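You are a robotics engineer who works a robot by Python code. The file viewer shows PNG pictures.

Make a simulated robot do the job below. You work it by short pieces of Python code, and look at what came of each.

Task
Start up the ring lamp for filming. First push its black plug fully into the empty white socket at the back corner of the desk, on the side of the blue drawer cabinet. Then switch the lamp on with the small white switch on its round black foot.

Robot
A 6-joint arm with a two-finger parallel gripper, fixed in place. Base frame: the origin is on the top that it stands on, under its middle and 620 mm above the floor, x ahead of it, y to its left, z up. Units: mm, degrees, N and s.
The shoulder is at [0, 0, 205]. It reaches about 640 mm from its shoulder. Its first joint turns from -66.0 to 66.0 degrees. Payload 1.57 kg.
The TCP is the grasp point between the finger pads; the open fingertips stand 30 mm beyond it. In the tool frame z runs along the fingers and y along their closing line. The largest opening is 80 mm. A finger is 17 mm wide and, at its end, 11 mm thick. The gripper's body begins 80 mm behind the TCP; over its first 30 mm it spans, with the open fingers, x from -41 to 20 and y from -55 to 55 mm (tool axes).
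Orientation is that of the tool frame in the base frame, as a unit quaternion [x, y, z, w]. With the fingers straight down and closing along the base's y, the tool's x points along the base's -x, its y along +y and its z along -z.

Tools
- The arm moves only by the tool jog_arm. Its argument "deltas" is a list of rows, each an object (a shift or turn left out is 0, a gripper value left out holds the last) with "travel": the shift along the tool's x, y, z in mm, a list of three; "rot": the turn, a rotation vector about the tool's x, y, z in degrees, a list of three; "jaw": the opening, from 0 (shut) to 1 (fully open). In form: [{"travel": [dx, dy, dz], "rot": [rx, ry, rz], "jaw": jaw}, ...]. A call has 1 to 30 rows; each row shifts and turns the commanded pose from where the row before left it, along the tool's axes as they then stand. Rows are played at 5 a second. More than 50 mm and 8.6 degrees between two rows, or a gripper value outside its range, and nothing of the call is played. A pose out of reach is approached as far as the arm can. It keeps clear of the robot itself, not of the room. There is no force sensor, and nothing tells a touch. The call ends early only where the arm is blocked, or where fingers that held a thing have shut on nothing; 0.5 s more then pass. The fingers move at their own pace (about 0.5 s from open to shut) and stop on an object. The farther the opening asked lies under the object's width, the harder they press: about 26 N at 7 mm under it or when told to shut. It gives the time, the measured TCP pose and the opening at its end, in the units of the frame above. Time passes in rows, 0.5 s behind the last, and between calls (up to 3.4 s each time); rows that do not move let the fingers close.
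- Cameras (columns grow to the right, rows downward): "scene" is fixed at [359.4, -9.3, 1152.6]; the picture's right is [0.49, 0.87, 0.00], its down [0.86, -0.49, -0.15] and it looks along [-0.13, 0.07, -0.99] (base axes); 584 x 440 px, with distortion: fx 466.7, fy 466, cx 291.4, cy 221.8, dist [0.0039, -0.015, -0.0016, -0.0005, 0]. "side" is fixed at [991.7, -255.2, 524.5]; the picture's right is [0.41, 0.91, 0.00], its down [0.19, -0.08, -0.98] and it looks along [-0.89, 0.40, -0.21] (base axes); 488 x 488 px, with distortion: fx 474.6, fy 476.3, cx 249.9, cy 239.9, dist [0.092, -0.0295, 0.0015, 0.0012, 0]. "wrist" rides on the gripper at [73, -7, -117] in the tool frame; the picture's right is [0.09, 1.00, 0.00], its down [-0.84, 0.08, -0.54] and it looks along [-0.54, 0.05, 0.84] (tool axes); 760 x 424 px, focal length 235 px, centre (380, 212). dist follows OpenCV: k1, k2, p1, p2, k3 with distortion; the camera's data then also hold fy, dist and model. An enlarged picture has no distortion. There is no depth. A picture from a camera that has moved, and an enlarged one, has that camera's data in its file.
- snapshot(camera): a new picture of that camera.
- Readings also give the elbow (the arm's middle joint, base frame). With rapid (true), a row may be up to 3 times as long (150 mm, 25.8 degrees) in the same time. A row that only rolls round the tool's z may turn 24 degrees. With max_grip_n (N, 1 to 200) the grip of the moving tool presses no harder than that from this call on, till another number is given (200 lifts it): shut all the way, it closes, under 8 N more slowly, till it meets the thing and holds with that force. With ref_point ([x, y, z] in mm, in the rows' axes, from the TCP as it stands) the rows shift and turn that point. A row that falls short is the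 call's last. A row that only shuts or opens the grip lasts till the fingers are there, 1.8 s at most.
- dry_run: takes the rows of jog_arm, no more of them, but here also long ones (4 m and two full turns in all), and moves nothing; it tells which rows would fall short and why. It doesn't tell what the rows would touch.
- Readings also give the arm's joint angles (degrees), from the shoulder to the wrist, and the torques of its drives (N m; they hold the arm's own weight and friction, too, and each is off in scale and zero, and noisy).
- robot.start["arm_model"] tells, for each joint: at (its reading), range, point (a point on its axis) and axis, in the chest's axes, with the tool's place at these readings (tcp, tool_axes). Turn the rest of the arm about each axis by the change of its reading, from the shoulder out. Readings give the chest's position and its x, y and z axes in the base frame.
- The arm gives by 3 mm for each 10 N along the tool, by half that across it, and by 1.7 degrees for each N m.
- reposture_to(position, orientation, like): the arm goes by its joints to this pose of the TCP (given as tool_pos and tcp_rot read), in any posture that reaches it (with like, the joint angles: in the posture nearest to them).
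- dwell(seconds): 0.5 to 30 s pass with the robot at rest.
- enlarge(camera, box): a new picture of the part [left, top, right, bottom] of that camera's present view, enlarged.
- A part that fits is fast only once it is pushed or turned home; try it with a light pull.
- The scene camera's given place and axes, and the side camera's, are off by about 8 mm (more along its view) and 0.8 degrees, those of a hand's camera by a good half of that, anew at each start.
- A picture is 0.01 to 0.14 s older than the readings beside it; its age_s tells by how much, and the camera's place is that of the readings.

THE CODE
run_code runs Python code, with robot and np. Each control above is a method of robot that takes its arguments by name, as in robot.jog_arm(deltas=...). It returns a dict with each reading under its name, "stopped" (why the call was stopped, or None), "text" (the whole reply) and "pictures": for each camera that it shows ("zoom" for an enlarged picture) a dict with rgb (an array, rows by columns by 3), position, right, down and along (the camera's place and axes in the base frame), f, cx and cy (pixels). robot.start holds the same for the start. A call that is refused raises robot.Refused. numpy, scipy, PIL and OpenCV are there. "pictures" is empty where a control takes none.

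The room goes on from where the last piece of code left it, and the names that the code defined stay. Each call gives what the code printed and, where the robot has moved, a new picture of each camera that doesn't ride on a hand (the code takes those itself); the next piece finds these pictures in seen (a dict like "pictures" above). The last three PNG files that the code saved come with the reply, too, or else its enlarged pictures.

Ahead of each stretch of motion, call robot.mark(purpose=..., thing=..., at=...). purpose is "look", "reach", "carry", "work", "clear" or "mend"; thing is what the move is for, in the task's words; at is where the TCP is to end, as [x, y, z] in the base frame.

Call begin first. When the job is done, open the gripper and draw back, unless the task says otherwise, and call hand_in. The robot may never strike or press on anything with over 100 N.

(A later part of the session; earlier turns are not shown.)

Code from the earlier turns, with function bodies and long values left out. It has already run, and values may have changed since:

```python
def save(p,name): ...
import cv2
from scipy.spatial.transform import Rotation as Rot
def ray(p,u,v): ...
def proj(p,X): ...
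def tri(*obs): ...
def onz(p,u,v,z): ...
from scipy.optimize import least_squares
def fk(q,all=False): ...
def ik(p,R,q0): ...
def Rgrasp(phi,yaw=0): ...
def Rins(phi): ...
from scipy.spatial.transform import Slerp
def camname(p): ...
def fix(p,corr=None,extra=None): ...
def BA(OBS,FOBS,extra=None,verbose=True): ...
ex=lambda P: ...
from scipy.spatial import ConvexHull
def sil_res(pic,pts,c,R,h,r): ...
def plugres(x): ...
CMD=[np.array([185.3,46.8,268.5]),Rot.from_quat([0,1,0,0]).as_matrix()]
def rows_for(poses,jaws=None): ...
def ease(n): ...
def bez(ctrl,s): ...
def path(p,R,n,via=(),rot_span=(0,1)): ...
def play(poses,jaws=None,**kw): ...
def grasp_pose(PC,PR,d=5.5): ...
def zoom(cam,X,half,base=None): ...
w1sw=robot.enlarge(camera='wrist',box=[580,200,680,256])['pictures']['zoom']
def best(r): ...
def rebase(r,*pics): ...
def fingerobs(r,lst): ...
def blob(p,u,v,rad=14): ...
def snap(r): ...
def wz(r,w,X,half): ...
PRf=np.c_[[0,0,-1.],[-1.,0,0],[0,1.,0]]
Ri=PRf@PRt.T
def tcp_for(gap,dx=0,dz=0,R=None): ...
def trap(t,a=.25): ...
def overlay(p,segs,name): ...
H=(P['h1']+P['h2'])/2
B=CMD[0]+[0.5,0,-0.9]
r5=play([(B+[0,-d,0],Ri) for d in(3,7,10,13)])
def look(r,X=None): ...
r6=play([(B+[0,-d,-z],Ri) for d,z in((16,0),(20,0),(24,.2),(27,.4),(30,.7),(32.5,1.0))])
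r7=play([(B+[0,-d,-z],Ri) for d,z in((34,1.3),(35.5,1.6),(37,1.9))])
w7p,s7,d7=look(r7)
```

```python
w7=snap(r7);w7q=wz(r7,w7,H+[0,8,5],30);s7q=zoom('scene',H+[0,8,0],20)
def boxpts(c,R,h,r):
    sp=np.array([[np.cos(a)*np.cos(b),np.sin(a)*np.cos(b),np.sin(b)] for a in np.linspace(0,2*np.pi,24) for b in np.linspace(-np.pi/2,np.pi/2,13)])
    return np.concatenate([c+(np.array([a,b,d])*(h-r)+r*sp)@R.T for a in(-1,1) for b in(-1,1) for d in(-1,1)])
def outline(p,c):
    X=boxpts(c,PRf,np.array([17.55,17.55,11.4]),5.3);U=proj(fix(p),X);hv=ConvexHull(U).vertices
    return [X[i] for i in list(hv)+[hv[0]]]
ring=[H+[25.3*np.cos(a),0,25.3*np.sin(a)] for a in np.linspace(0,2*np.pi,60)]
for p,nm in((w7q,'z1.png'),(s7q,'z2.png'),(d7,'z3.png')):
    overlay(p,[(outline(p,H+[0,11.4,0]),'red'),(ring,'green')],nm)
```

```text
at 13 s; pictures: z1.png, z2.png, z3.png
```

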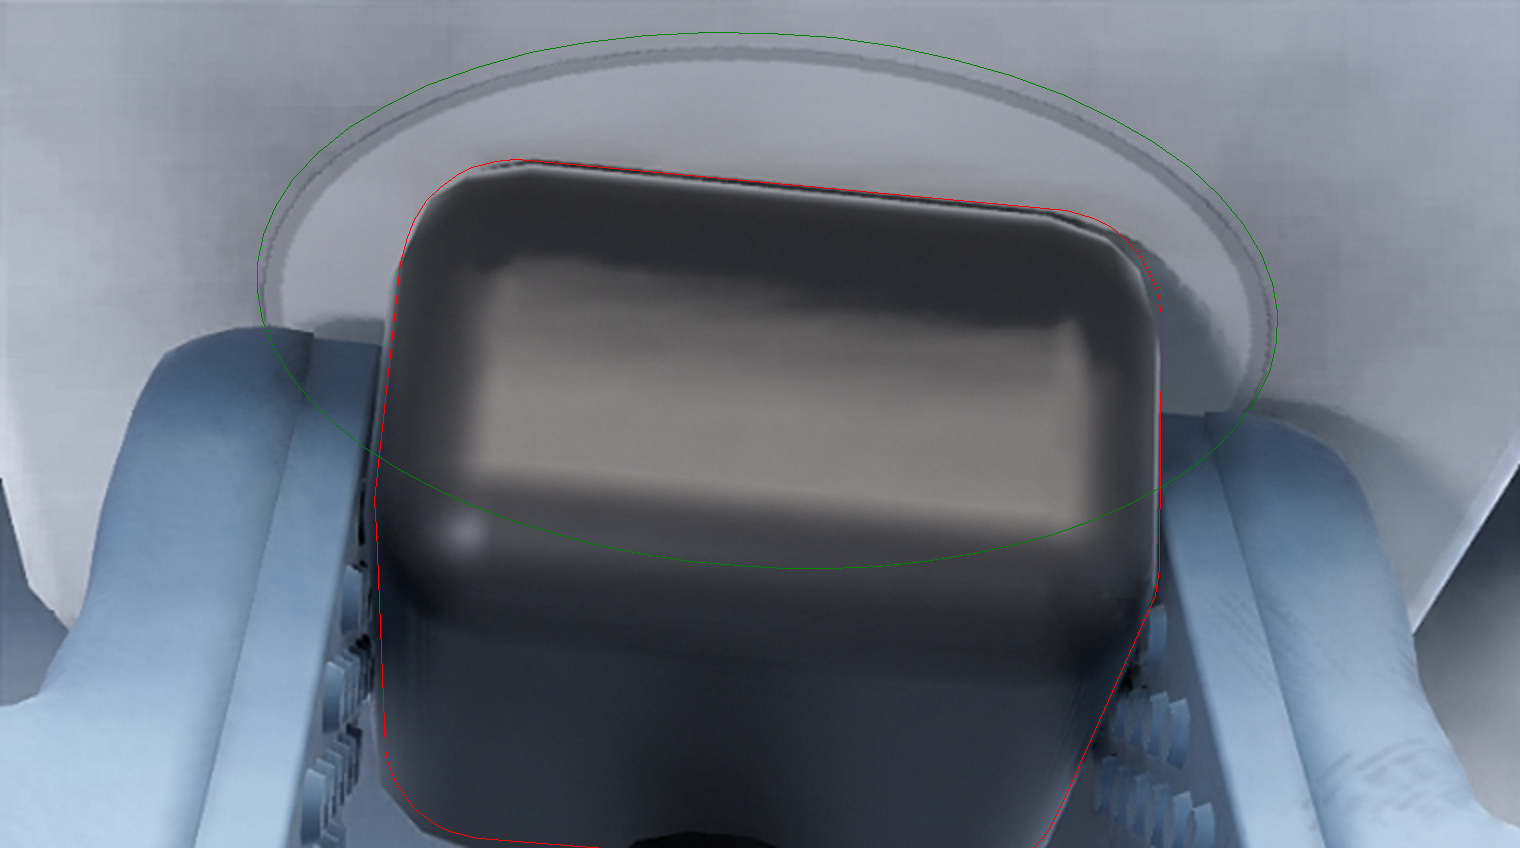

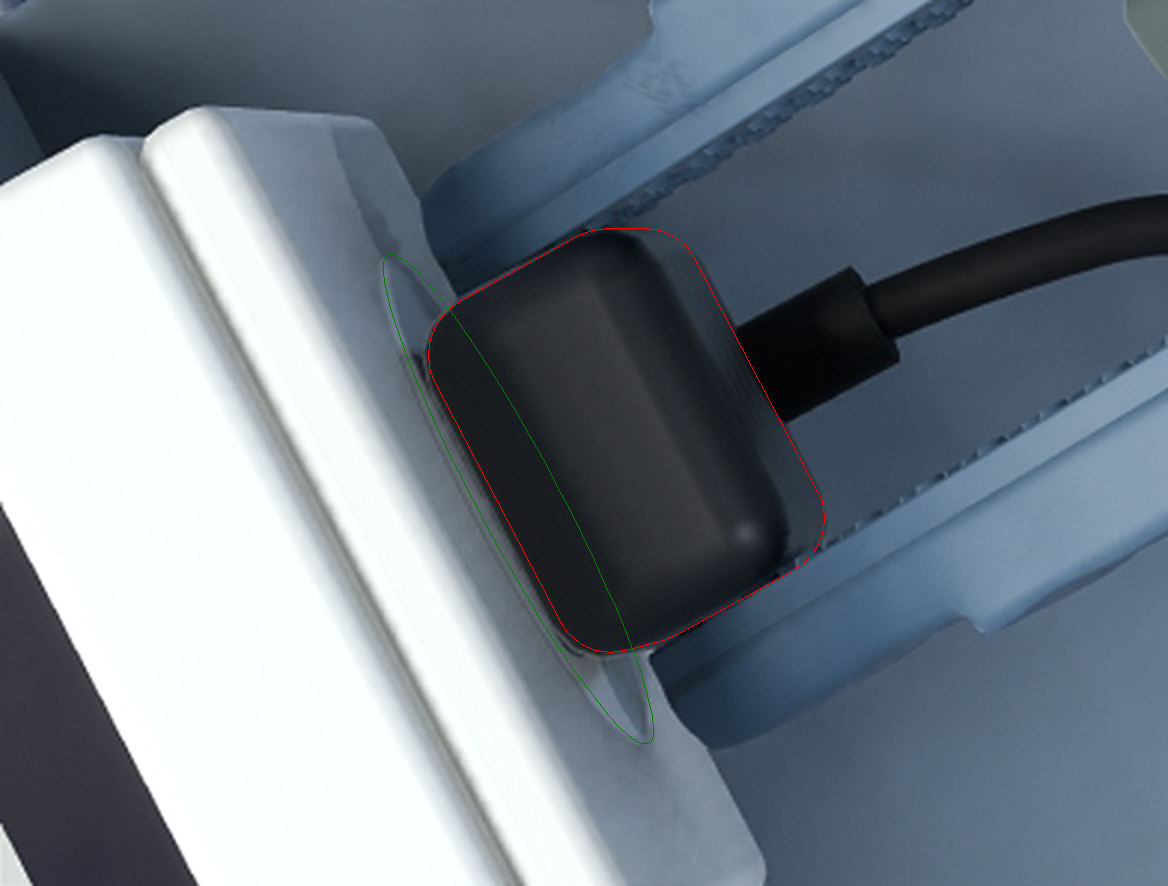

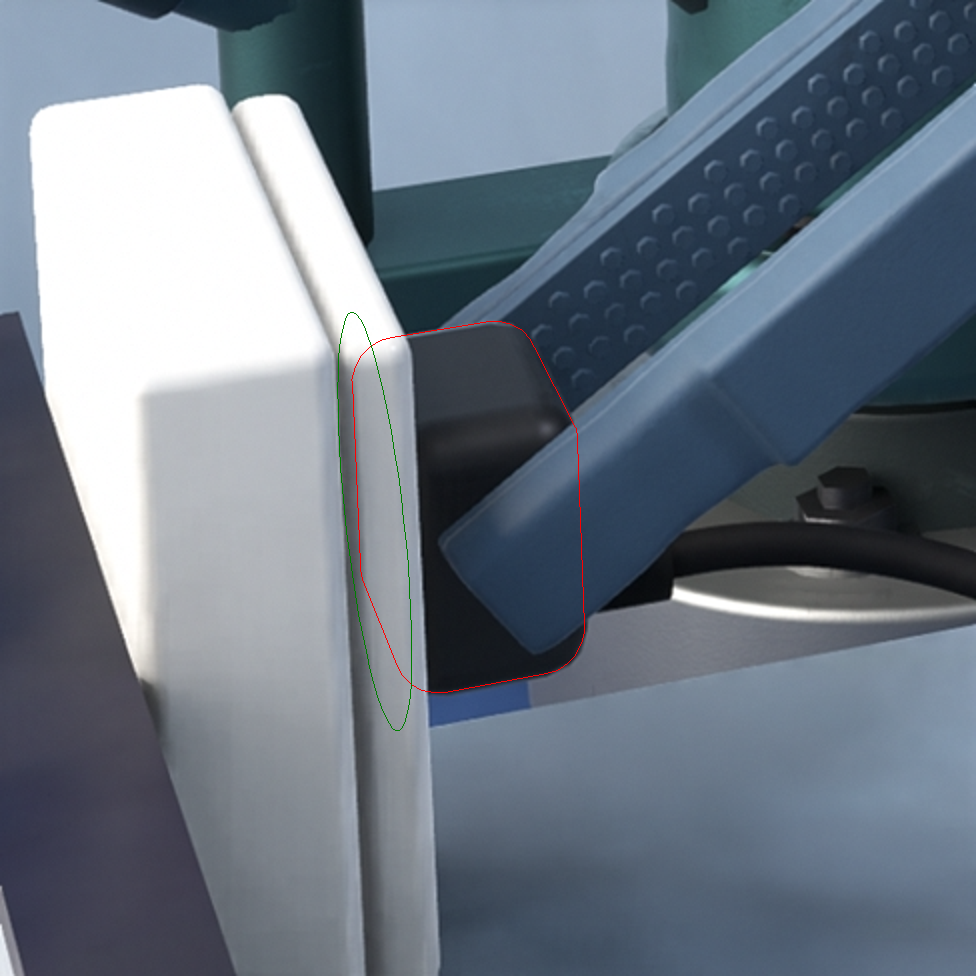

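```python
r8=play([(B+[0,-d,-z],Ri) for d,z in((38.3,2.15),(39.5,2.4))])
s8q=zoom('scene',H+[0,8,0],20);d8=zoom('side',H+[0,15,0],40)
def shift(a,b,box):
    g=lambda p:cv2.cvtColor(np.asarray(p['rgb']).astype(np.uint8),cv2.COLOR_RGB2GRAY).astype(np.float32)
    x0,y0,x1,y1=box;m=cv2.matchTemplate(g(b)[y0-20:y1+20,x0-20:x1+20],g(a)[y0:y1,x0:x1],cv2.TM_CCOEFF_NORMED)
    m=cv2.resize(m,None,fx=5,fy=5,interpolation=cv2.INTER_CUBIC);_,mx,_,l=cv2.minMaxLoc(m);return (np.array(l)-2)/5-20,mx
print('shift px',shift(s7q,s8q,(375,125,460,215)),'px/mm',s8q['f']/965)
overlay(s8q,[(outline(s8q,H+[0,11.4,0]),'red')],'z1.png');overlay(d8,[(outline(d8,H+[0,11.4,0]),'red')],'z2.png')
save(robot.enlarge(camera='side',box=[320,30,488,198])['pictures']['zoom'],'z3.png')
```

```text
time: 14.1
tool_pos: [310.3, -117.2, 209.2]
tcp_rot: [-0.627, 0.629, -0.327, -0.323]
grip_width: 35.3
joint angles: [-15.0, 26.7, 0.0, 97.7, -53.1, 81.0, -53.5]
joint torques: [10.69, -3.8, 0.02, -0.73, -1.91, 1.62, -0.14]
elbow: [118.8, 32.8, 397.6]
joints allow a turn about the tool's z of: [220.0, -110.0]
chest position: [0.8, 0.9, 205.2]
chest axes: [[1.0, 0.0, 0.0], [0.0, 1.0, -0.0001], [0.0, 0.0001, 1.0]]
stopped None cmd [ 310.51 -125.66  207.96] err [-0.21  8.46  1.24] [ 0.38 -0.33 -0.04] fk [ 310.54 -116.88  210.32]
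shift px (array([-1.4,  0.2]), 0.999228835105896) px/mm 5.330259067357513
at 14 s; pictures: scene, side, z1.png, z2.png, z3.png
```

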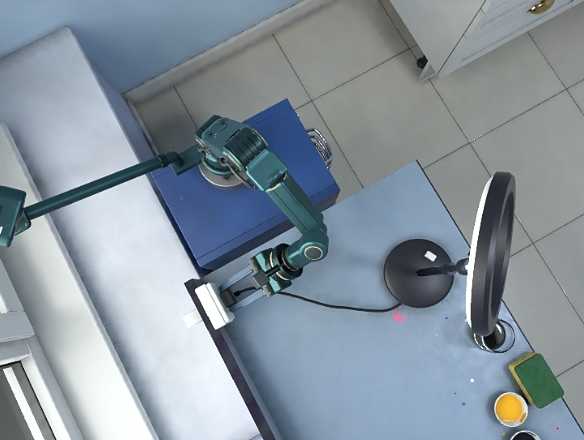

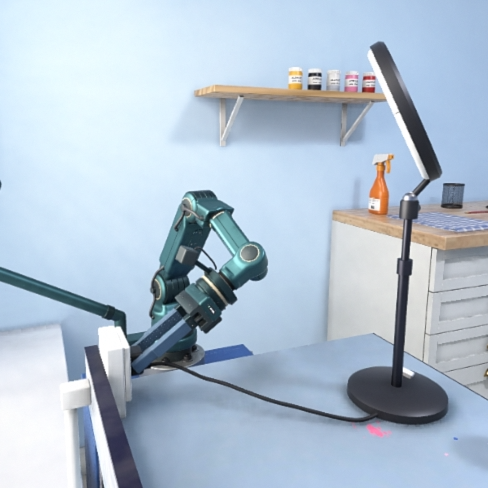

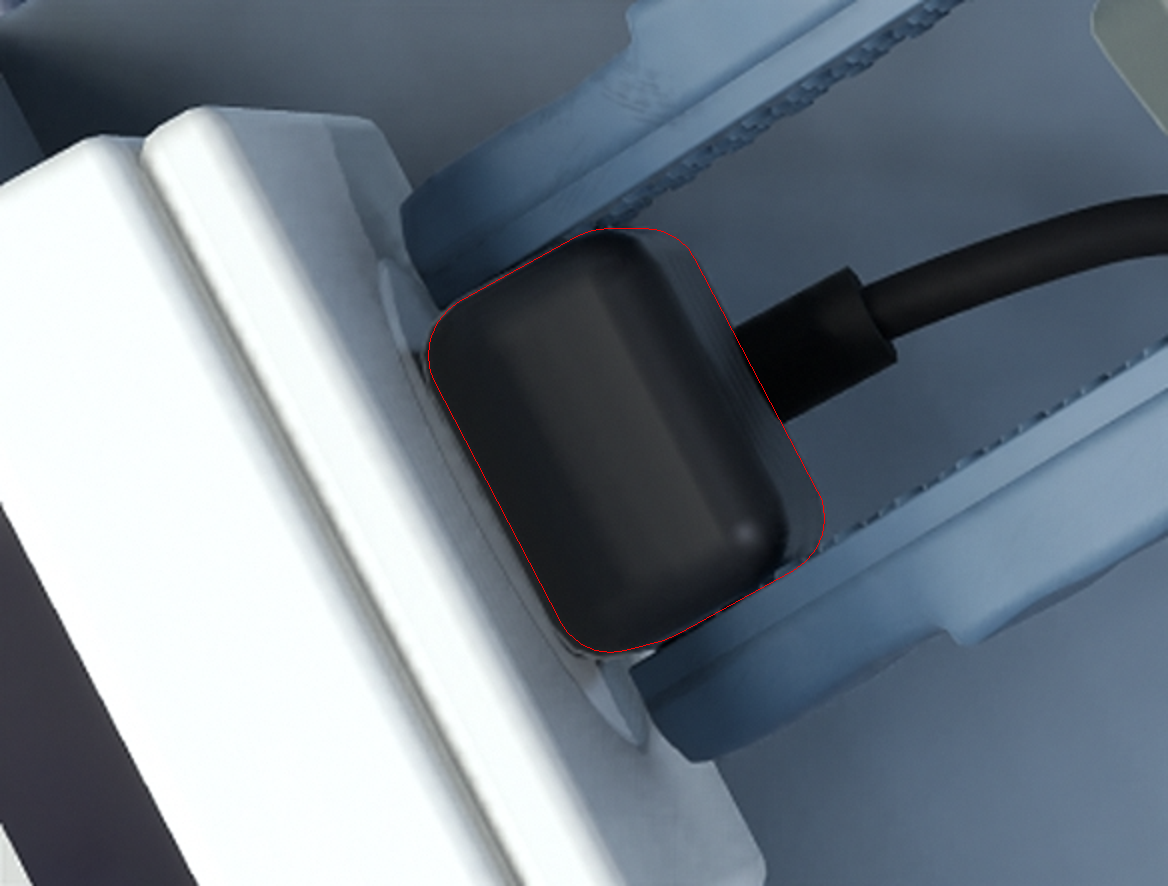

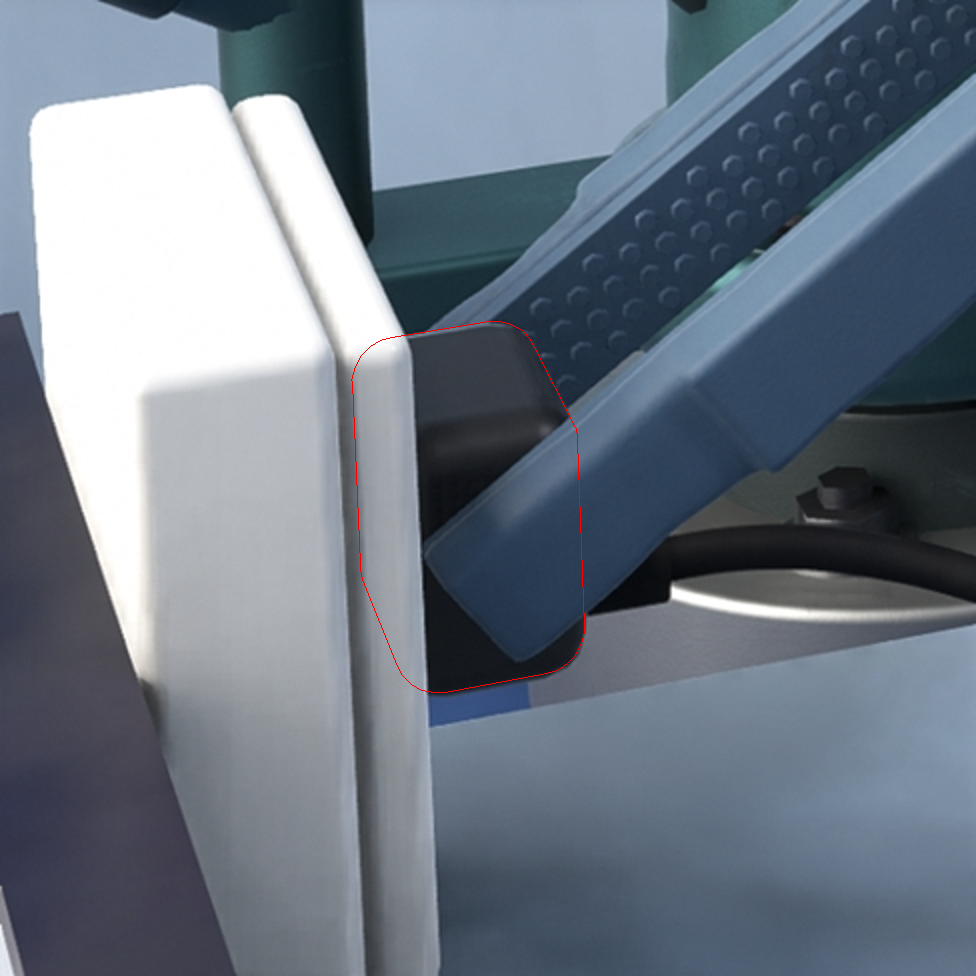

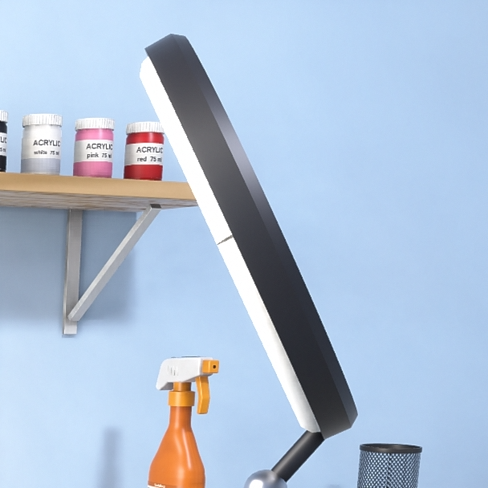

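```python
r9=play(path(np.array([310.5,-115.4,210.5]),Ri,4))
s9q=zoom('scene',H+[0,8,0],20)
print('shift px',shift(s8q,s9q,(375,125,460,215)))
overlay(s9q,[(outline(s9q,H+[0,11.4,0]),'red')],'z1.png')
zc2=robot.enlarge(camera='scene',box=[400,236,456,278])['pictures']['zoom']
ze2=robot.enlarge(camera='side',box=[385,350,435,400])['pictures']['zoom']
save(zc2,'z2.png');save(ze2,'z3.png')
```

```text
time: 15.2
tool_pos: [310.3, -117.3, 209.0]
tcp_rot: [-0.626, 0.628, -0.327, -0.326]
grip_width: 35.0
joint angles: [-15.0, 27.0, 0.0, 97.6, -53.2, 81.3, -53.4]
joint torques: [-0.71, -4.99, -0.08, -3.16, -0.87, 0.46, -0.12]
elbow: [122.5, 30.4, 396.0]
joints allow a turn about the tool's z of: [220.0, -110.0]
chest position: [0.8, 0.9, 205.2]
chest axes: [[1.0, 0.0, 0.0], [0.0, 1.0, 0.0], [0.0, 0.0, 1.0]]
stopped None cmd [ 310.5 -115.4  210.5] err [-0.2 -1.9 -1.5] [ 0.09 -0.11 -0.16] fk [ 310.2  -117.28  209.98]
shift px (array([-0.4,  0. ]), 0.9990072846412659)
at 15 s; pictures: scene, side, z1.png, z2.png, z3.png
```

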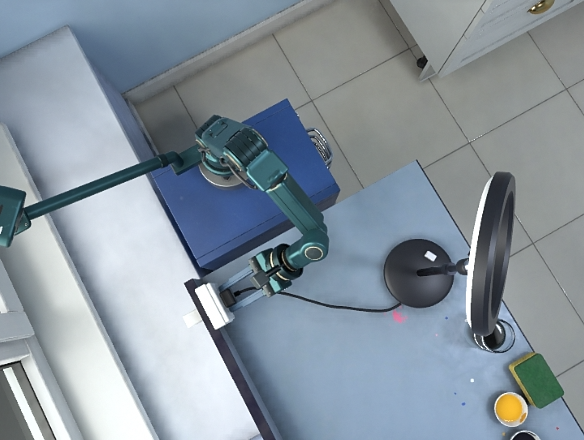

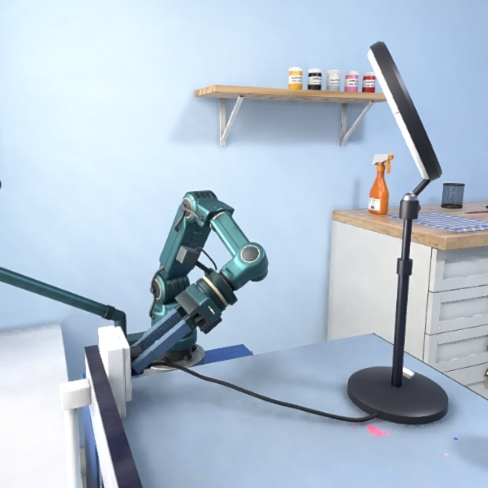

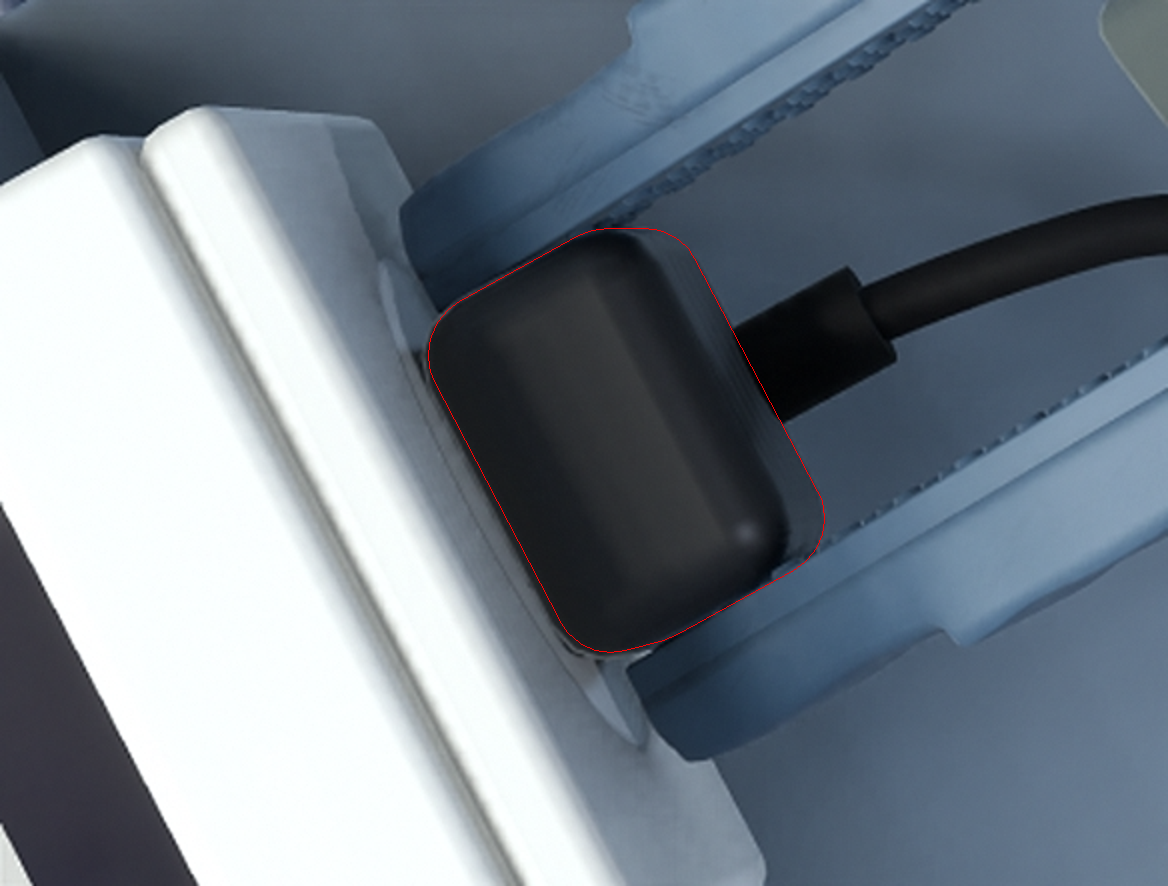

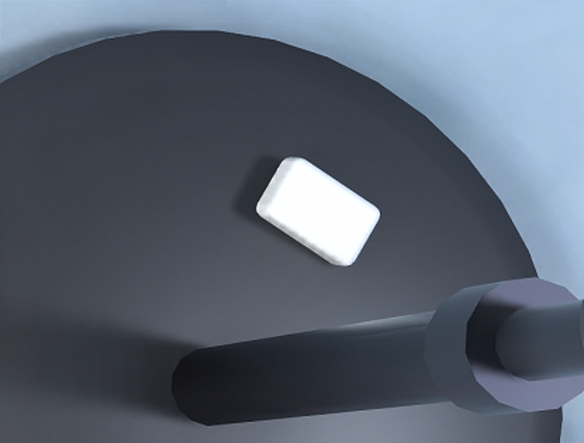

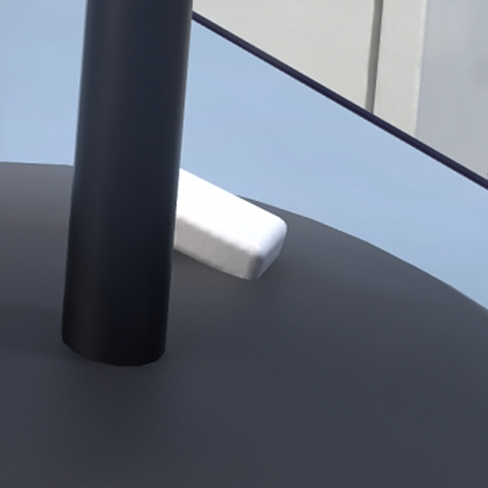

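```python
sil=[(zc2,[(256,208),(268,186),(283,160),(292,156),(302,158),(340,182),(376,206),(381,215),(367,240),(352,263),(344,266),(333,264),(296,241),(260,217)]),
(ze2,[(181,168),(230,193),(280,217),(287,226),(284,247),(270,266),(256,279),(240,277),(205,261),(175,247)])]
def swres(x):
    r=plugres(np.r_[x,0,0,0,0])[:-4]
    R=Rot.from_rotvec(np.radians(x[3:6])).as_matrix()
    return np.r_[r,R[2,1]/0.02,(x[9]-2)/1]
s=least_squares(swres,[440,275,155,-3,10,29,11,7,4,2]);print(s.x,s.cost*2)
SC=s.x[:3];SR=Rot.from_rotvec(np.radians(s.x[3:6])).as_matrix();SH=s.x[6:9];print(Rot.from_matrix(SR).as_euler('ZYX',degrees=True))
for a in(-1,-.6,0,1): print(a,SC+SR@[a*SH[0],0,SH[2]])
def outl(p,c,R,h,r):
    X=boxpts(c,R,h,r);U=proj(fix(p),X);hv=ConvexHull(U).vertices
    return [X[i] for i in list(hv)+[hv[0]]]
overlay(w1sw,[(outl(w1sw,SC,SR,SH,s.x[9]),'red')],'z1.png')
print('pole foot',tri((fix(zc2),208,387),(fix(ze2),114,345)))
S9=seen['scene'];D9=seen['side']
print('ball',tri((fix(S9),464,267),(fix(D9),410,200)))
zr=robot.enlarge(camera='scene',box=[350,160,584,350])['pictures']['zoom'];save(zr,'z2.png')
zr2=robot.enlarge(camera='side',box=[270,25,488,243])['pictures']['zoom'];save(zr2,'z3.png')
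```

```text
[438.27 275.62 156.03  -3.13  10.1   29.22  10.73   7.18   3.66   1.98] 31.53886450985192
[29.26 10.44 -0.48]
-1 [429.63 270.81 161.58]
-0.6 [433.31 272.87 160.8 ]
0 [438.84 275.97 159.63]
1 [448.05 281.13 157.68]
pole foot (array([458.3, 238.4, 152.2]), [0.4, 0.4])
ball (array([457.3, 233.6, 439. ]), [3.6, 3.6])
at 15 s; pictures: z1.png, z2.png, z3.png
```

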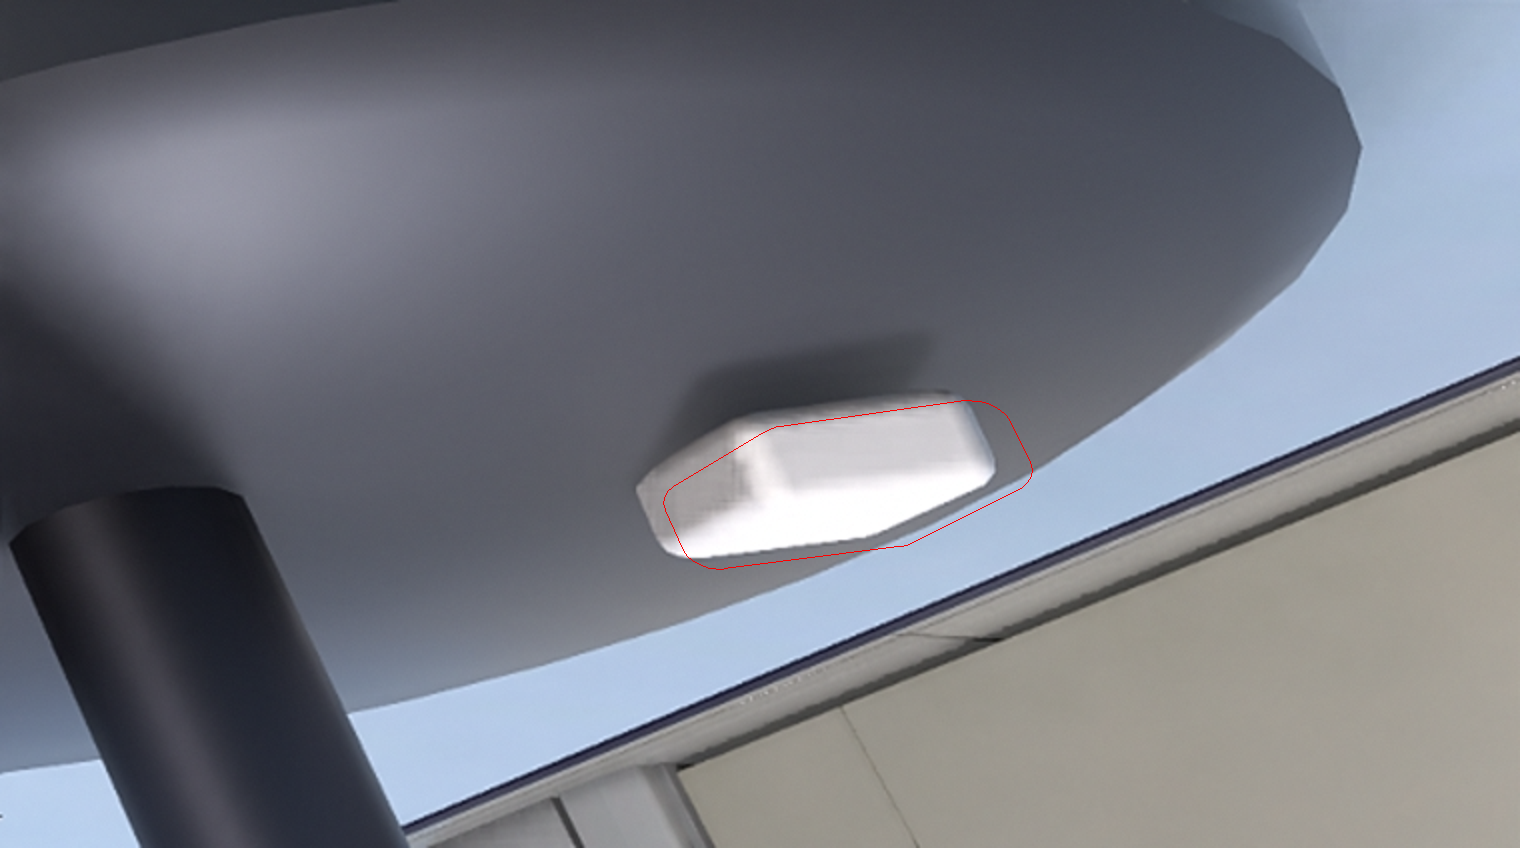

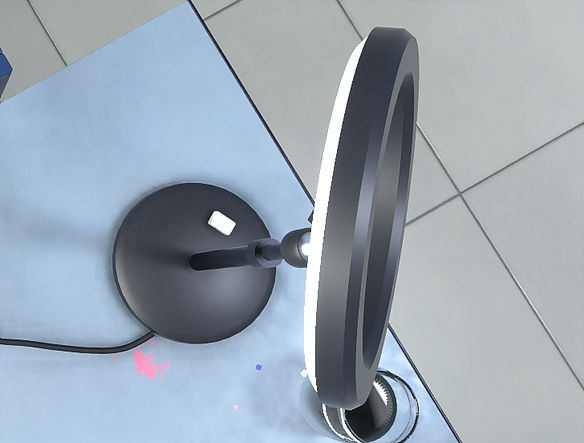

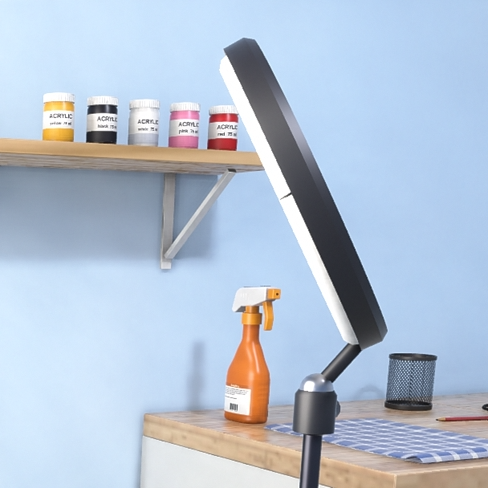

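```python
Rs=Rgrasp(33,29.3)
EDGE=np.array([8,0,29.5])
PP=SC+SR@[-7,0,SH[2]];print('press point',PP)
def gridbox(x,y,z): return np.array([[a,b,c] for a in np.linspace(*x,5) for b in np.linspace(*y,7) for c in np.linspace(*z,6)])
def handpts(w): return np.concatenate([gridbox((-9,9),(-w/2-13,w/2+13),(-80,30)),gridbox((-41,20),(-55,55),(-110,-80)),gridbox((-45,45),(-50,50),(-250,-110)),gridbox((50,100),(-35,25),(-150,-100))])
tip=np.array([0,0,25.])
t0=CMD[0]+Ri@tip
hover=PP+[0,0,9]-Rs@EDGE;t1=hover+Rs@tip
n=22;sl=Slerp([0,1],Rot.from_matrix([Ri,Rs]));poses=[];jaws=[];q=np.array(r9['joint angles'])
for i,t in enumerate(np.linspace(0,1,n+1)[1:]):
    R=sl(trap((t-.1)/.78,.2)).as_matrix()
    c=bez([t0,t0-Ri[:,2]*110,t1+[-85,-50,65],t1],trap(t,.25))
    poses.append((c-R@tip,R));jaws.append(0.65 if i<7 else max(0,0.65-0.13*(i-6)))
    q,e=ik(*poses[-1],q)
    X=poses[-1][0]+handpts(jaws[-1]*80)@R.T
    print(c.round(0),q.round(0),round(e,1),'pole',round(np.linalg.norm(X[:,:2]-[458.3,238.4],axis=1).min()-11),'z',X[:,2].min().round(),X[:,2].max().round())
rows=rows_for(poses,jaws);print(max(np.linalg.norm(r['rot']) for r in rows),max(np.linalg.norm(r['travel']) for r in rows))
print(robot.dry_run(deltas=rows)['text'])
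```

```text
press point [432.83 272.61 160.9 ]
[ 311. -134.  197.] [-16.  27.   0.  97. -53.  82. -54.] 0.0 pole 145 z 187.0 391.0
[ 311. -130.  200.] [-17.  27.   0.  96. -52.  83. -54.] 0.0 pole 141 z 190.0 395.0
[ 311. -121.  205.] [-18.  27.   0.  94. -51.  85. -55.] 0.0 pole 135 z 195.0 401.0
[ 311. -108.  211.] [-19.  27.   0.  89. -48.  88. -55.] 0.0 pole 128 z 200.0 416.0
[313. -89. 218.] [-21.  28.   0.  82. -44.  92. -56.] 0.0 pole 119 z 205.0 437.0
[315. -65. 224.] [-23.  30.   0.  72. -39.  97. -55.] 0.0 pole 111 z 210.0 461.0
[319. -37. 230.] [-24.  32.   0.  61. -34. 102. -54.] 0.0 pole 104 z 215.0 482.0
[323.  -8. 233.] [-26.  36.   0.  48. -30. 108. -51.] 0.0 pole 99 z 218.0 499.0
[328.  22. 235.] [-27.  42.   0.  32. -26. 114. -48.] 0.0 pole 96 z 222.0 510.0
[334.  53. 236.] [-29.  43.   0.  26. -22. 115. -41.] 4.7 pole 95 z 224.0 517.0
[342.  84. 235.] [-31.  45.   0.  20. -18. 115. -34.] 7.7 pole 95 z 225.0 518.0
[350. 115. 233.] [-33.  47.   0.  15. -14. 113. -27.] 9.0 pole 97 z 225.0 514.0
[359. 145. 229.] [-34.  47.   0.  15. -11. 109. -19.] 8.4 pole 90 z 221.0 511.0
[369. 173. 224.] [-36.  48.   0.  14.  -8. 104. -12.] 5.9 pole 78 z 216.0 507.0
[380. 199. 218.] [-37.  50.   0.  14.  -6.  98.  -6.] 1.7 pole 65 z 209.0 498.0
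[391. 223. 211.] [-38.  57.   0.   2.  -5.  98.  -1.] 2.2 pole 44 z 201.0 484.0
[404. 243. 202.] [-38.  59.   0.   2.  -5.  92.   4.] 6.3 pole 28 z 193.0 468.0
[415. 257. 194.] [-39.  61.   0.   2.  -5.  87.   7.] 7.7 pole 19 z 185.0 453.0
[424. 266. 187.] [-39.  63.   0.   2.  -5.  84.   9.] 6.2 pole 17 z 178.0 443.0
[431. 271. 182.] [-39.  64.   0.   2.  -5.  82.   9.] 2.7 pole 18 z 173.0 437.0
[435. 274. 179.] [-39.  65.   0.   2.  -5.  80.   9.] 0.5 pole 15 z 170.0 434.0
[437. 275. 178.] [-39.  65.   0.   3.  -5.  80.   9.] 0.0 pole 14 z 169.0 433.0
7.527992702837967 29.46975401474286
would fall short: row 10, 12 (row 10: joint 5 at its end (1 is at the shoulder); short by 20.0 mm and 5.0 degrees; another posture of the arm reaches the last pose)
at 15 s; pictures: scene, side
```

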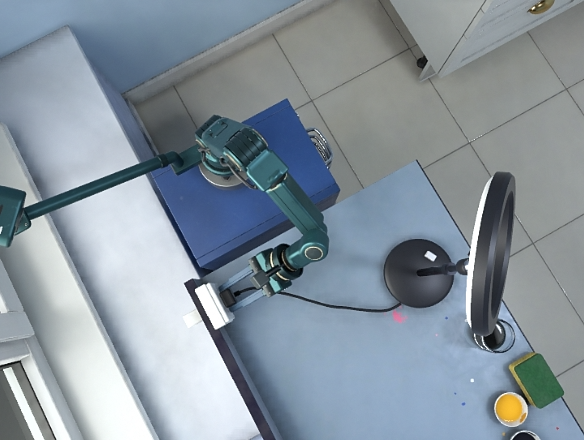

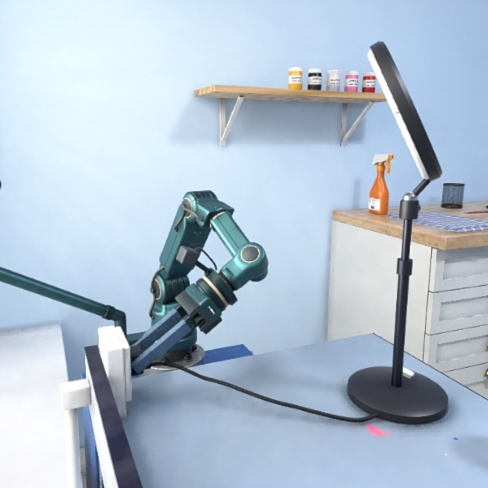

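```python
Rs=Rgrasp(45,29.3)
EDGE=np.array([8,0,29.3])
hover=PP+[0,0,9]-Rs@EDGE
qa,_=ik(CMD[0],Ri,r9['joint angles'])
qb,e1=ik(CMD[0]+[0,45,50],Ri,qa)
qd,e2=ik(hover,Rs,[-39,40,0,50,-5,50,9])
qc,e3=ik(hover+[-45,-25,45],Rs,qd)
print(qa,qb,qc,qd,e1,e2,e3)
n=22;poses=[];jaws=[]
for i,t in enumerate(np.linspace(0,1,n+1)[1:]):
    q=bez([qa,qb,qc,qd],trap(t,.2));p,R=fk(q);R=Rot.from_matrix(R).as_matrix()
    if i==n-1: p,R=hover,Rs
    poses.append((p,R));jaws.append(0.65 if i<7 else max(0,0.65-0.22*(i-6)))
    X=p+handpts(jaws[-1]*80)@R.T
    print((p+R@tip).round(0),R[:,2].round(2),q.round(0),'pole',round(np.linalg.norm(X[:,:2]-[458.3,238.4],axis=1).min()-11),'z',X[:,2].min().round(),X[:,2].max().round(),'ymin',X[:,1].min().round(1))
rows=rows_for(poses,jaws);print(max(np.linalg.norm(r['rot']) for r in rows),max(np.linalg.norm(r['travel']) for r in rows))
print(robot.dry_run(deltas=rows)['text'])
```

```text
[-15.37  27.11   0.    97.34 -53.1   81.65 -53.46] [-23.32  27.71   0.    81.35 -49.38  96.83 -60.95] [-41.92  19.02   0.    87.03 -17.55  30.83  24.19] [-40.03  34.97   0.    74.03 -16.59  27.49  22.44] 2.00211913486964e-13 1.6442790856136e-12 2.819231336367082e-13
[ 311. -135.  197.] [ 0.   -0.82 -0.57] [-16.  27.   0.  97. -53.  82. -54.] pole 145 z 187.0 391.0 ymin -144.4
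[ 312. -132.  200.] [ 0.   -0.82 -0.57] [-16.  27.   0.  96. -53.  83. -54.] pole 143 z 190.0 394.0 ymin -141.6
[ 314. -127.  203.] [ 0.01 -0.82 -0.58] [-17.  27.   0.  95. -52.  84. -54.] pole 139 z 192.0 400.0 ymin -136.1
[ 318. -117.  205.] [ 0.03 -0.8  -0.59] [-18.  27.   0.  93. -51.  84. -53.] pole 134 z 193.0 407.0 ymin -126.5
[ 325. -102.  204.] [ 0.07 -0.78 -0.63] [-20.  27.   0.  91. -49.  83. -51.] pole 128 z 190.0 417.0 ymin -112.0
[335. -83. 201.] [ 0.12 -0.74 -0.67] [-22.  27.   0.  90. -47.  82. -47.] pole 123 z 183.0 426.0 ymin -94.1
[345. -61. 195.] [ 0.18 -0.68 -0.71] [-24.  26.   0.  88. -45.  79. -43.] pole 121 z 175.0 434.0 ymin -73.0
[357. -35. 189.] [ 0.24 -0.61 -0.76] [-26.  26.   0.  87. -42.  75. -37.] pole 121 z 169.0 440.0 ymin -48.2
[368.  -6. 183.] [ 0.3  -0.52 -0.8 ] [-28.  26.   0.  86. -40.  71. -31.] pole 123 z 166.0 443.0 ymin -30.0
[379.  27. 178.] [ 0.37 -0.42 -0.83] [-30.  25.   0.  85. -37.  67. -24.] pole 125 z 165.0 442.0 ymin -16.6
[389.  61. 175.] [ 0.43 -0.31 -0.85] [-31.  25.   0.  85. -34.  62. -18.] pole 121 z 163.0 438.0 ymin -0.5
[397.  96. 174.] [ 0.48 -0.2  -0.86] [-33.  25.   0.  84. -31.  56. -11.] pole 110 z 162.0 438.0 ymin 18.4
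[403. 130. 175.] [ 0.52 -0.09 -0.85] [-35.  26.   0.  83. -28.  51.  -4.] pole 96 z 162.0 443.0 ymin 40.0
[408. 163. 177.] [ 0.55  0.02 -0.83] [-36.  26.   0.  82. -25.  46.   2.] pole 67 z 165.0 444.0 ymin 62.4
[413. 193. 181.] [ 0.57  0.12 -0.81] [-38.  27.   0.  81. -23.  41.   8.] pole 43 z 168.0 441.0 ymin 81.7
[416. 219. 185.] [ 0.59  0.2  -0.78] [-39.  28.   0.  80. -21.  37.  13.] pole 24 z 173.0 436.0 ymin 99.3
[420. 241. 187.] [ 0.6   0.26 -0.75] [-40.  29.   0.  79. -19.  33.  17.] pole 12 z 176.0 429.0 ymin 105.1
[424. 258. 187.] [ 0.61  0.31 -0.73] [-40.  31.   0.  78. -18.  30.  20.] pole 12 z 177.0 421.0 ymin 110.9
[429. 267. 185.] [ 0.61  0.33 -0.71] [-40.  32.   0.  76. -17.  29.  22.] pole 16 z 175.0 414.0 ymin 115.2
[432. 272. 182.] [ 0.62  0.34 -0.71] [-40.  34.   0.  75. -17.  28.  22.] pole 18 z 172.0 409.0 ymin 117.8
[434. 273. 180.] [ 0.62  0.35 -0.71] [-40.  35.   0.  74. -17.  28.  22.] pole 18 z 170.0 406.0 ymin 119.1
[435. 274. 179.] [ 0.62  0.35 -0.71] [-40.  35.   0.  74. -17.  27.  22.] pole 18 z 169.0 405.0 ymin 119.5
10.087895649538735 32.923191878455704
every row is in reach
at 15 s; pictures: scene, side
```

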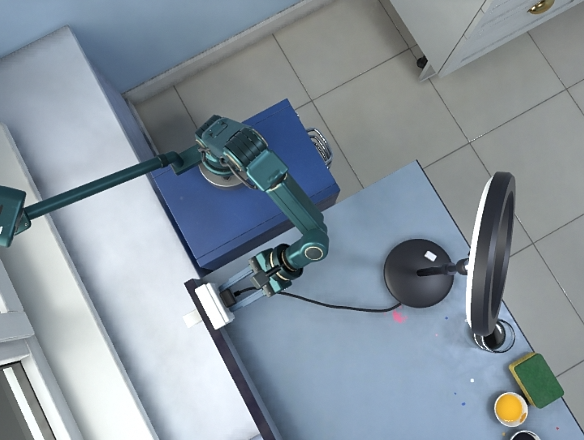

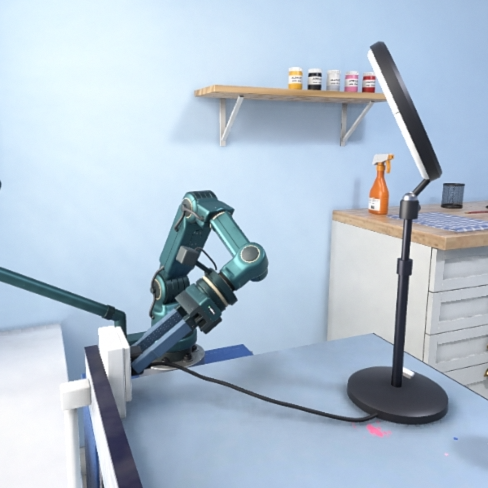

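```python
cp=np.array([(310,-112,185),(315,-85,185),(340,-50,180),(400,30,162),(460,110,144),(495,172,139)],float)
cp=np.concatenate([np.linspace(cp[i],cp[i+1],15) for i in range(5)])
t1=hover+Rs@tip
n=22;sl=Slerp([0,1],Rot.from_matrix([Ri,Rs]));poses=[];jaws=[];q=np.array(r9['joint angles'])
for i,t in enumerate(np.linspace(0,1,n+1)[1:]):
    R=sl(trap((t-.06)/.8,.18)).as_matrix()
    c=bez([t0,t0+[0,80,62],t1+[-125,-72,45],t1],trap(t,.25))
    poses.append((c-R@tip,R));jaws.append(0.65 if i<8 else max(0,0.65-0.22*(i-7)))
    q,e=ik(*poses[-1],q)
    X=poses[-1][0]+handpts(jaws[-1]*80)@R.T
    print(c.round(0),q.round(0),round(e,1),'pole',round(np.linalg.norm(X[:,:2]-[458.3,238.4],axis=1).min()-11),'cord',np.linalg.norm(X[:,None]-cp,axis=2).min().round(),'z',X[:,2].min().round(),X[:,2].max().round())
rows=rows_for(poses,jaws);print(max(np.linalg.norm(r['rot']) for r in rows),max(np.linalg.norm(r['travel']) for r in rows))
print(robot.dry_run(deltas=rows)['text'])
print('ring bottom',tri((fix(zr),345,240),(fix(zr2),365,345)),'ring top',tri((fix(zr),345,215),(fix(zr2),238,42)),'ends',onz(fix(zr),390,28,570),onz(fix(zr),342,408,570))
```

```text
[ 311. -135.  197.] [-16.  27.   0.  97. -53.  82. -54.] 0.0 pole 145 cord 15.0 z 187.0 391.0
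[ 311. -130.  200.] [-16.  27.   0.  96. -52.  83. -54.] 0.0 pole 143 cord 18.0 z 190.0 396.0
[ 311. -123.  205.] [-17.  26.   0.  93. -50.  84. -55.] 0.0 pole 140 cord 13.0 z 193.0 410.0
[ 311. -111.  210.] [-17.  26.   0.  88. -45.  86. -56.] 0.0 pole 139 cord 15.0 z 198.0 431.0
[311. -94. 217.] [-18.  25.   0.  82. -40.  89. -56.] 0.0 pole 141 cord 22.0 z 202.0 456.0
[311. -71. 222.] [-19.  24.   0.  75. -34.  92. -55.] 0.0 pole 142 cord 32.0 z 207.0 478.0
[313. -45. 226.] [-20.  24.   0.  70. -29.  94. -51.] 0.0 pole 145 cord 42.0 z 210.0 495.0
[314. -17. 229.] [-22.  23.   0.  66. -24.  95. -47.] 0.0 pole 148 cord 53.0 z 212.0 506.0
[317.  12. 230.] [-24.  23.   0.  63. -19.  95. -41.] 0.0 pole 153 cord 64.0 z 216.0 512.0
[321.  42. 229.] [-26.  21.   0.  63. -15.  92. -35.] 0.0 pole 160 cord 76.0 z 218.0 511.0
[326.  72. 228.] [-28.  20.   0.  65. -12.  87. -28.] 0.0 pole 160 cord 92.0 z 219.0 507.0
[332. 102. 225.] [-30.  19.   0.  68.  -9.  80. -21.] 0.0 pole 150 cord 103.0 z 215.0 507.0
[340. 132. 221.] [-32.  17.   0.  72.  -8.  72. -14.] 0.0 pole 137 cord 113.0 z 211.0 502.0
[350. 160. 216.] [-35.  16.   0.  77.  -7.  62.  -7.] 0.0 pole 112 cord 121.0 z 205.0 491.0
[361. 187. 210.] [-37.  16.   0.  82.  -8.  51.   0.] 0.0 pole 87 cord 127.0 z 199.0 475.0
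[375. 212. 203.] [-38.  18.   0.  87. -10.  40.   9.] 0.0 pole 64 cord 126.0 z 193.0 454.0
[390. 235. 196.] [-40.  21.   0.  89. -14.  30.  18.] 0.0 pole 43 cord 121.0 z 186.0 434.0
[405. 251. 190.] [-40.  24.   0.  88. -18.  25.  24.] 0.0 pole 28 cord 116.0 z 180.0 419.0
[417. 262. 185.] [-40.  29.   0.  84. -19.  25.  25.] 0.0 pole 20 cord 113.0 z 175.0 411.0
[427. 269. 182.] [-40.  32.   0.  78. -18.  26.  24.] 0.0 pole 18 cord 111.0 z 172.0 408.0
[433. 273. 179.] [-40.  34.   0.  75. -17.  27.  23.] 0.0 pole 18 cord 110.0 z 169.0 406.0
[435. 274. 179.] [-40.  35.   0.  74. -17.  27.  22.] 0.0 pole 18 cord 109.0 z 169.0 405.0
7.809479418316355 28.564260713763762
every row is in reach
ring bottom (array([466.1, 255.7, 466.8]), [8.1, 8.1]) ring top (array([423.8, 186. , 650.5]), [0.2, 0.2]) ends [359.1 293.7 570. ] [518.7 162.1 570. ]
at 15 s; pictures: scene, side
```

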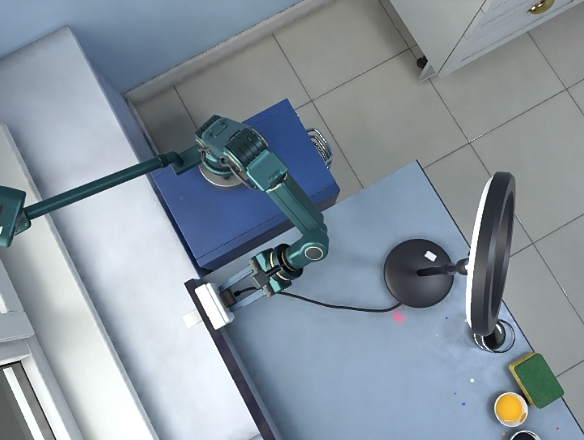

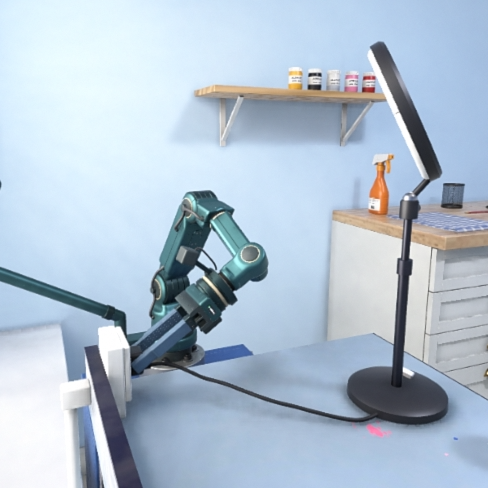

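```python
rc=np.array([442,224,558.]);e1=np.array([-80,66,0.]);e2=np.array([-21,-35,93.])
ringp=np.array([rc+1.08*(np.cos(a)*e1+np.sin(a)*e2) for a in np.linspace(0,6.28,60)])
q=np.array(r9['joint angles']);dm=[]
for (p,R),j in zip(poses,jaws):
    q,e=ik(p,R,q);J=fk(q,True)[2]
    X=np.r_[p+handpts(j*80)@R.T]
    dm.append(min(np.linalg.norm(X[:,None]-ringp,axis=2).min(),np.linalg.norm(J[5]-ringp,axis=1).min()-75))
print('ring clearance',min(dm))
assert min(dm)>45
robot.mark(purpose='clear',thing='black plug',at=[float(a) for a in CMD[0]])
r10=robot.jog_arm(deltas=[{'jaw':0.65}]);print(r10['grip_width'],r10['stopped'])
assert r10['grip_width']>48
robot.mark(purpose='reach',thing='small white switch',at=[float(a) for a in hover])
r11=play(poses,jaws)
w11=snap(r11);w11p=wz(r11,w11,PP+[0,0,5],40);s11=zoom('scene',PP,25);d11=zoom('side',PP+[0,0,5],28)
s11q=zoom('scene',H+[0,8,0],20);print('plug shift px',shift(s9q,s11q,(375,125,460,215)))
save(w11p,'z1.png');save(s11,'z2.png');save(d11,'z3.png')
```

```text
ring clearance 131.3079706140279
51.9 None
time: 20.8
tool_pos: [419.6, 265.0, 195.7]
tcp_rot: [-0.234, 0.894, 0.094, 0.371]
grip_width: 0.1
joint angles: [-40.2, 34.8, 0.0, 74.6, -17.4, 27.2, 23.1]
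joint torques: [0.41, -5.99, -0.02, -3.57, -0.35, -0.58, -0.06]
elbow: [114.1, 95.3, 376.8]
joints allow a turn about the tool's z of: [150.0, -190.0]
chest position: [0.8, 0.9, 205.2]
chest axes: [[1.0, 0.0, 0.0], [0.0, 1.0, 0.0], [0.0, 0.0, 1.0]]
stopped None cmd [419.7  265.23 196.27] err [-0.1  -0.23 -0.57] [-0.28 -0.15 -0.1 ] fk [418.96 265.32 195.89]
plug shift px (array([0.4, 0. ]), 0.9965404868125916)
at 21 s; pictures: scene, side, z1.png, z2.png, z3.png
```

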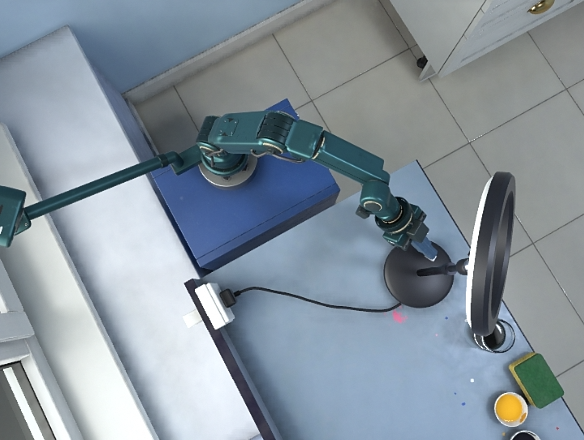

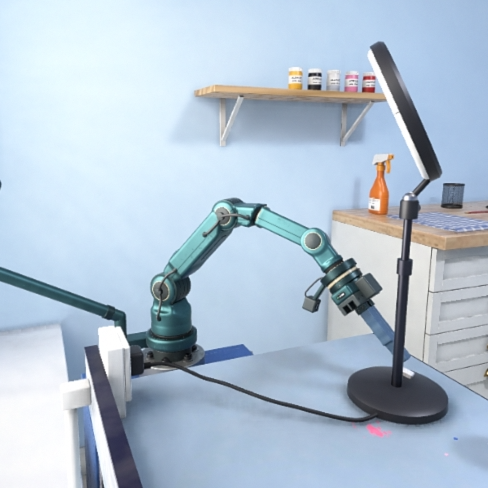

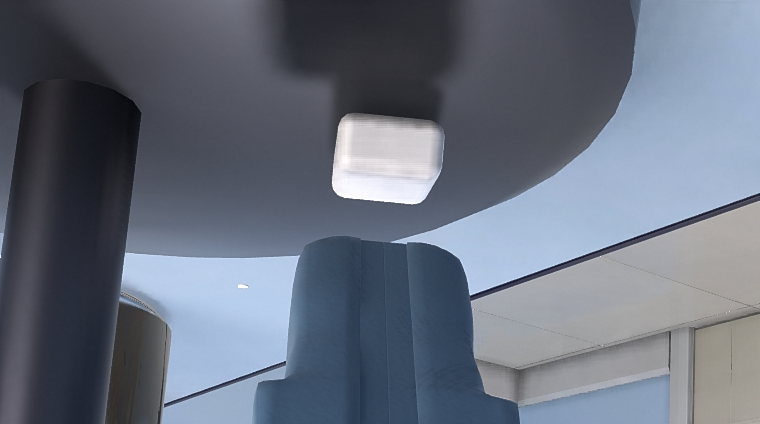

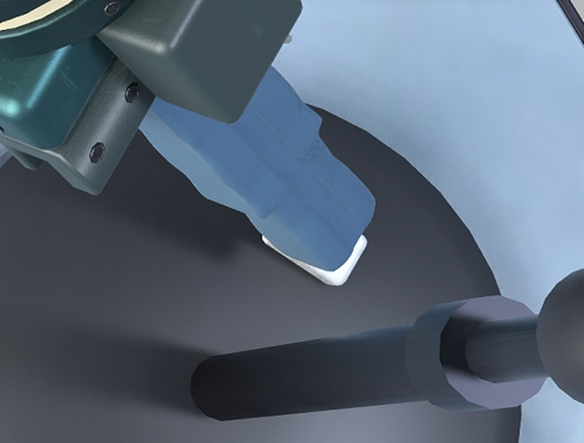

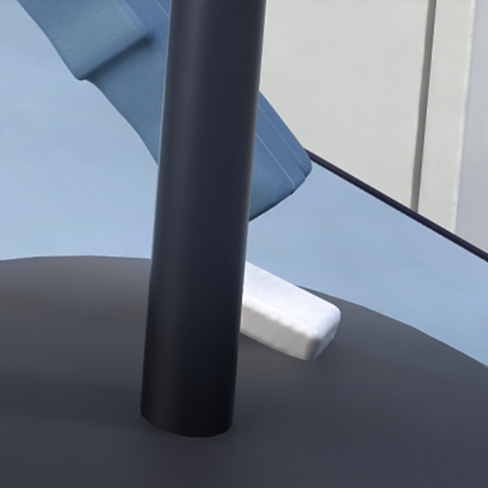

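```python
p11,R11=best(r11)
tipf=[p11+R11@[a*7.8,b*4,29.2] for a,b in((1,1),(1,-1),(-1,-1),(-1,1),(1,1))]
e=p11+R11@[7.8,0,29.2];print('edge in rocker frame',SR.T@(e-SC),e)
for p,nm in((w11p,'z1.png'),(s11,'z2.png'),(d11,'z3.png')):
    overlay(p,[(outl(p,SC,SR,SH,2),'red'),(tipf,'yellow'),([e,e-[0,0,9]],'green')],nm)
offS=seen['scene'];offD=seen['side']
offR=robot.enlarge(camera='side',box=[320,30,488,198])['pictures']['zoom']
```

```text
edge in rocker frame [-9.03  0.13 12.23] [432.35 272.56 169.69]
at 21 s; pictures: z1.png, z2.png, z3.png
```

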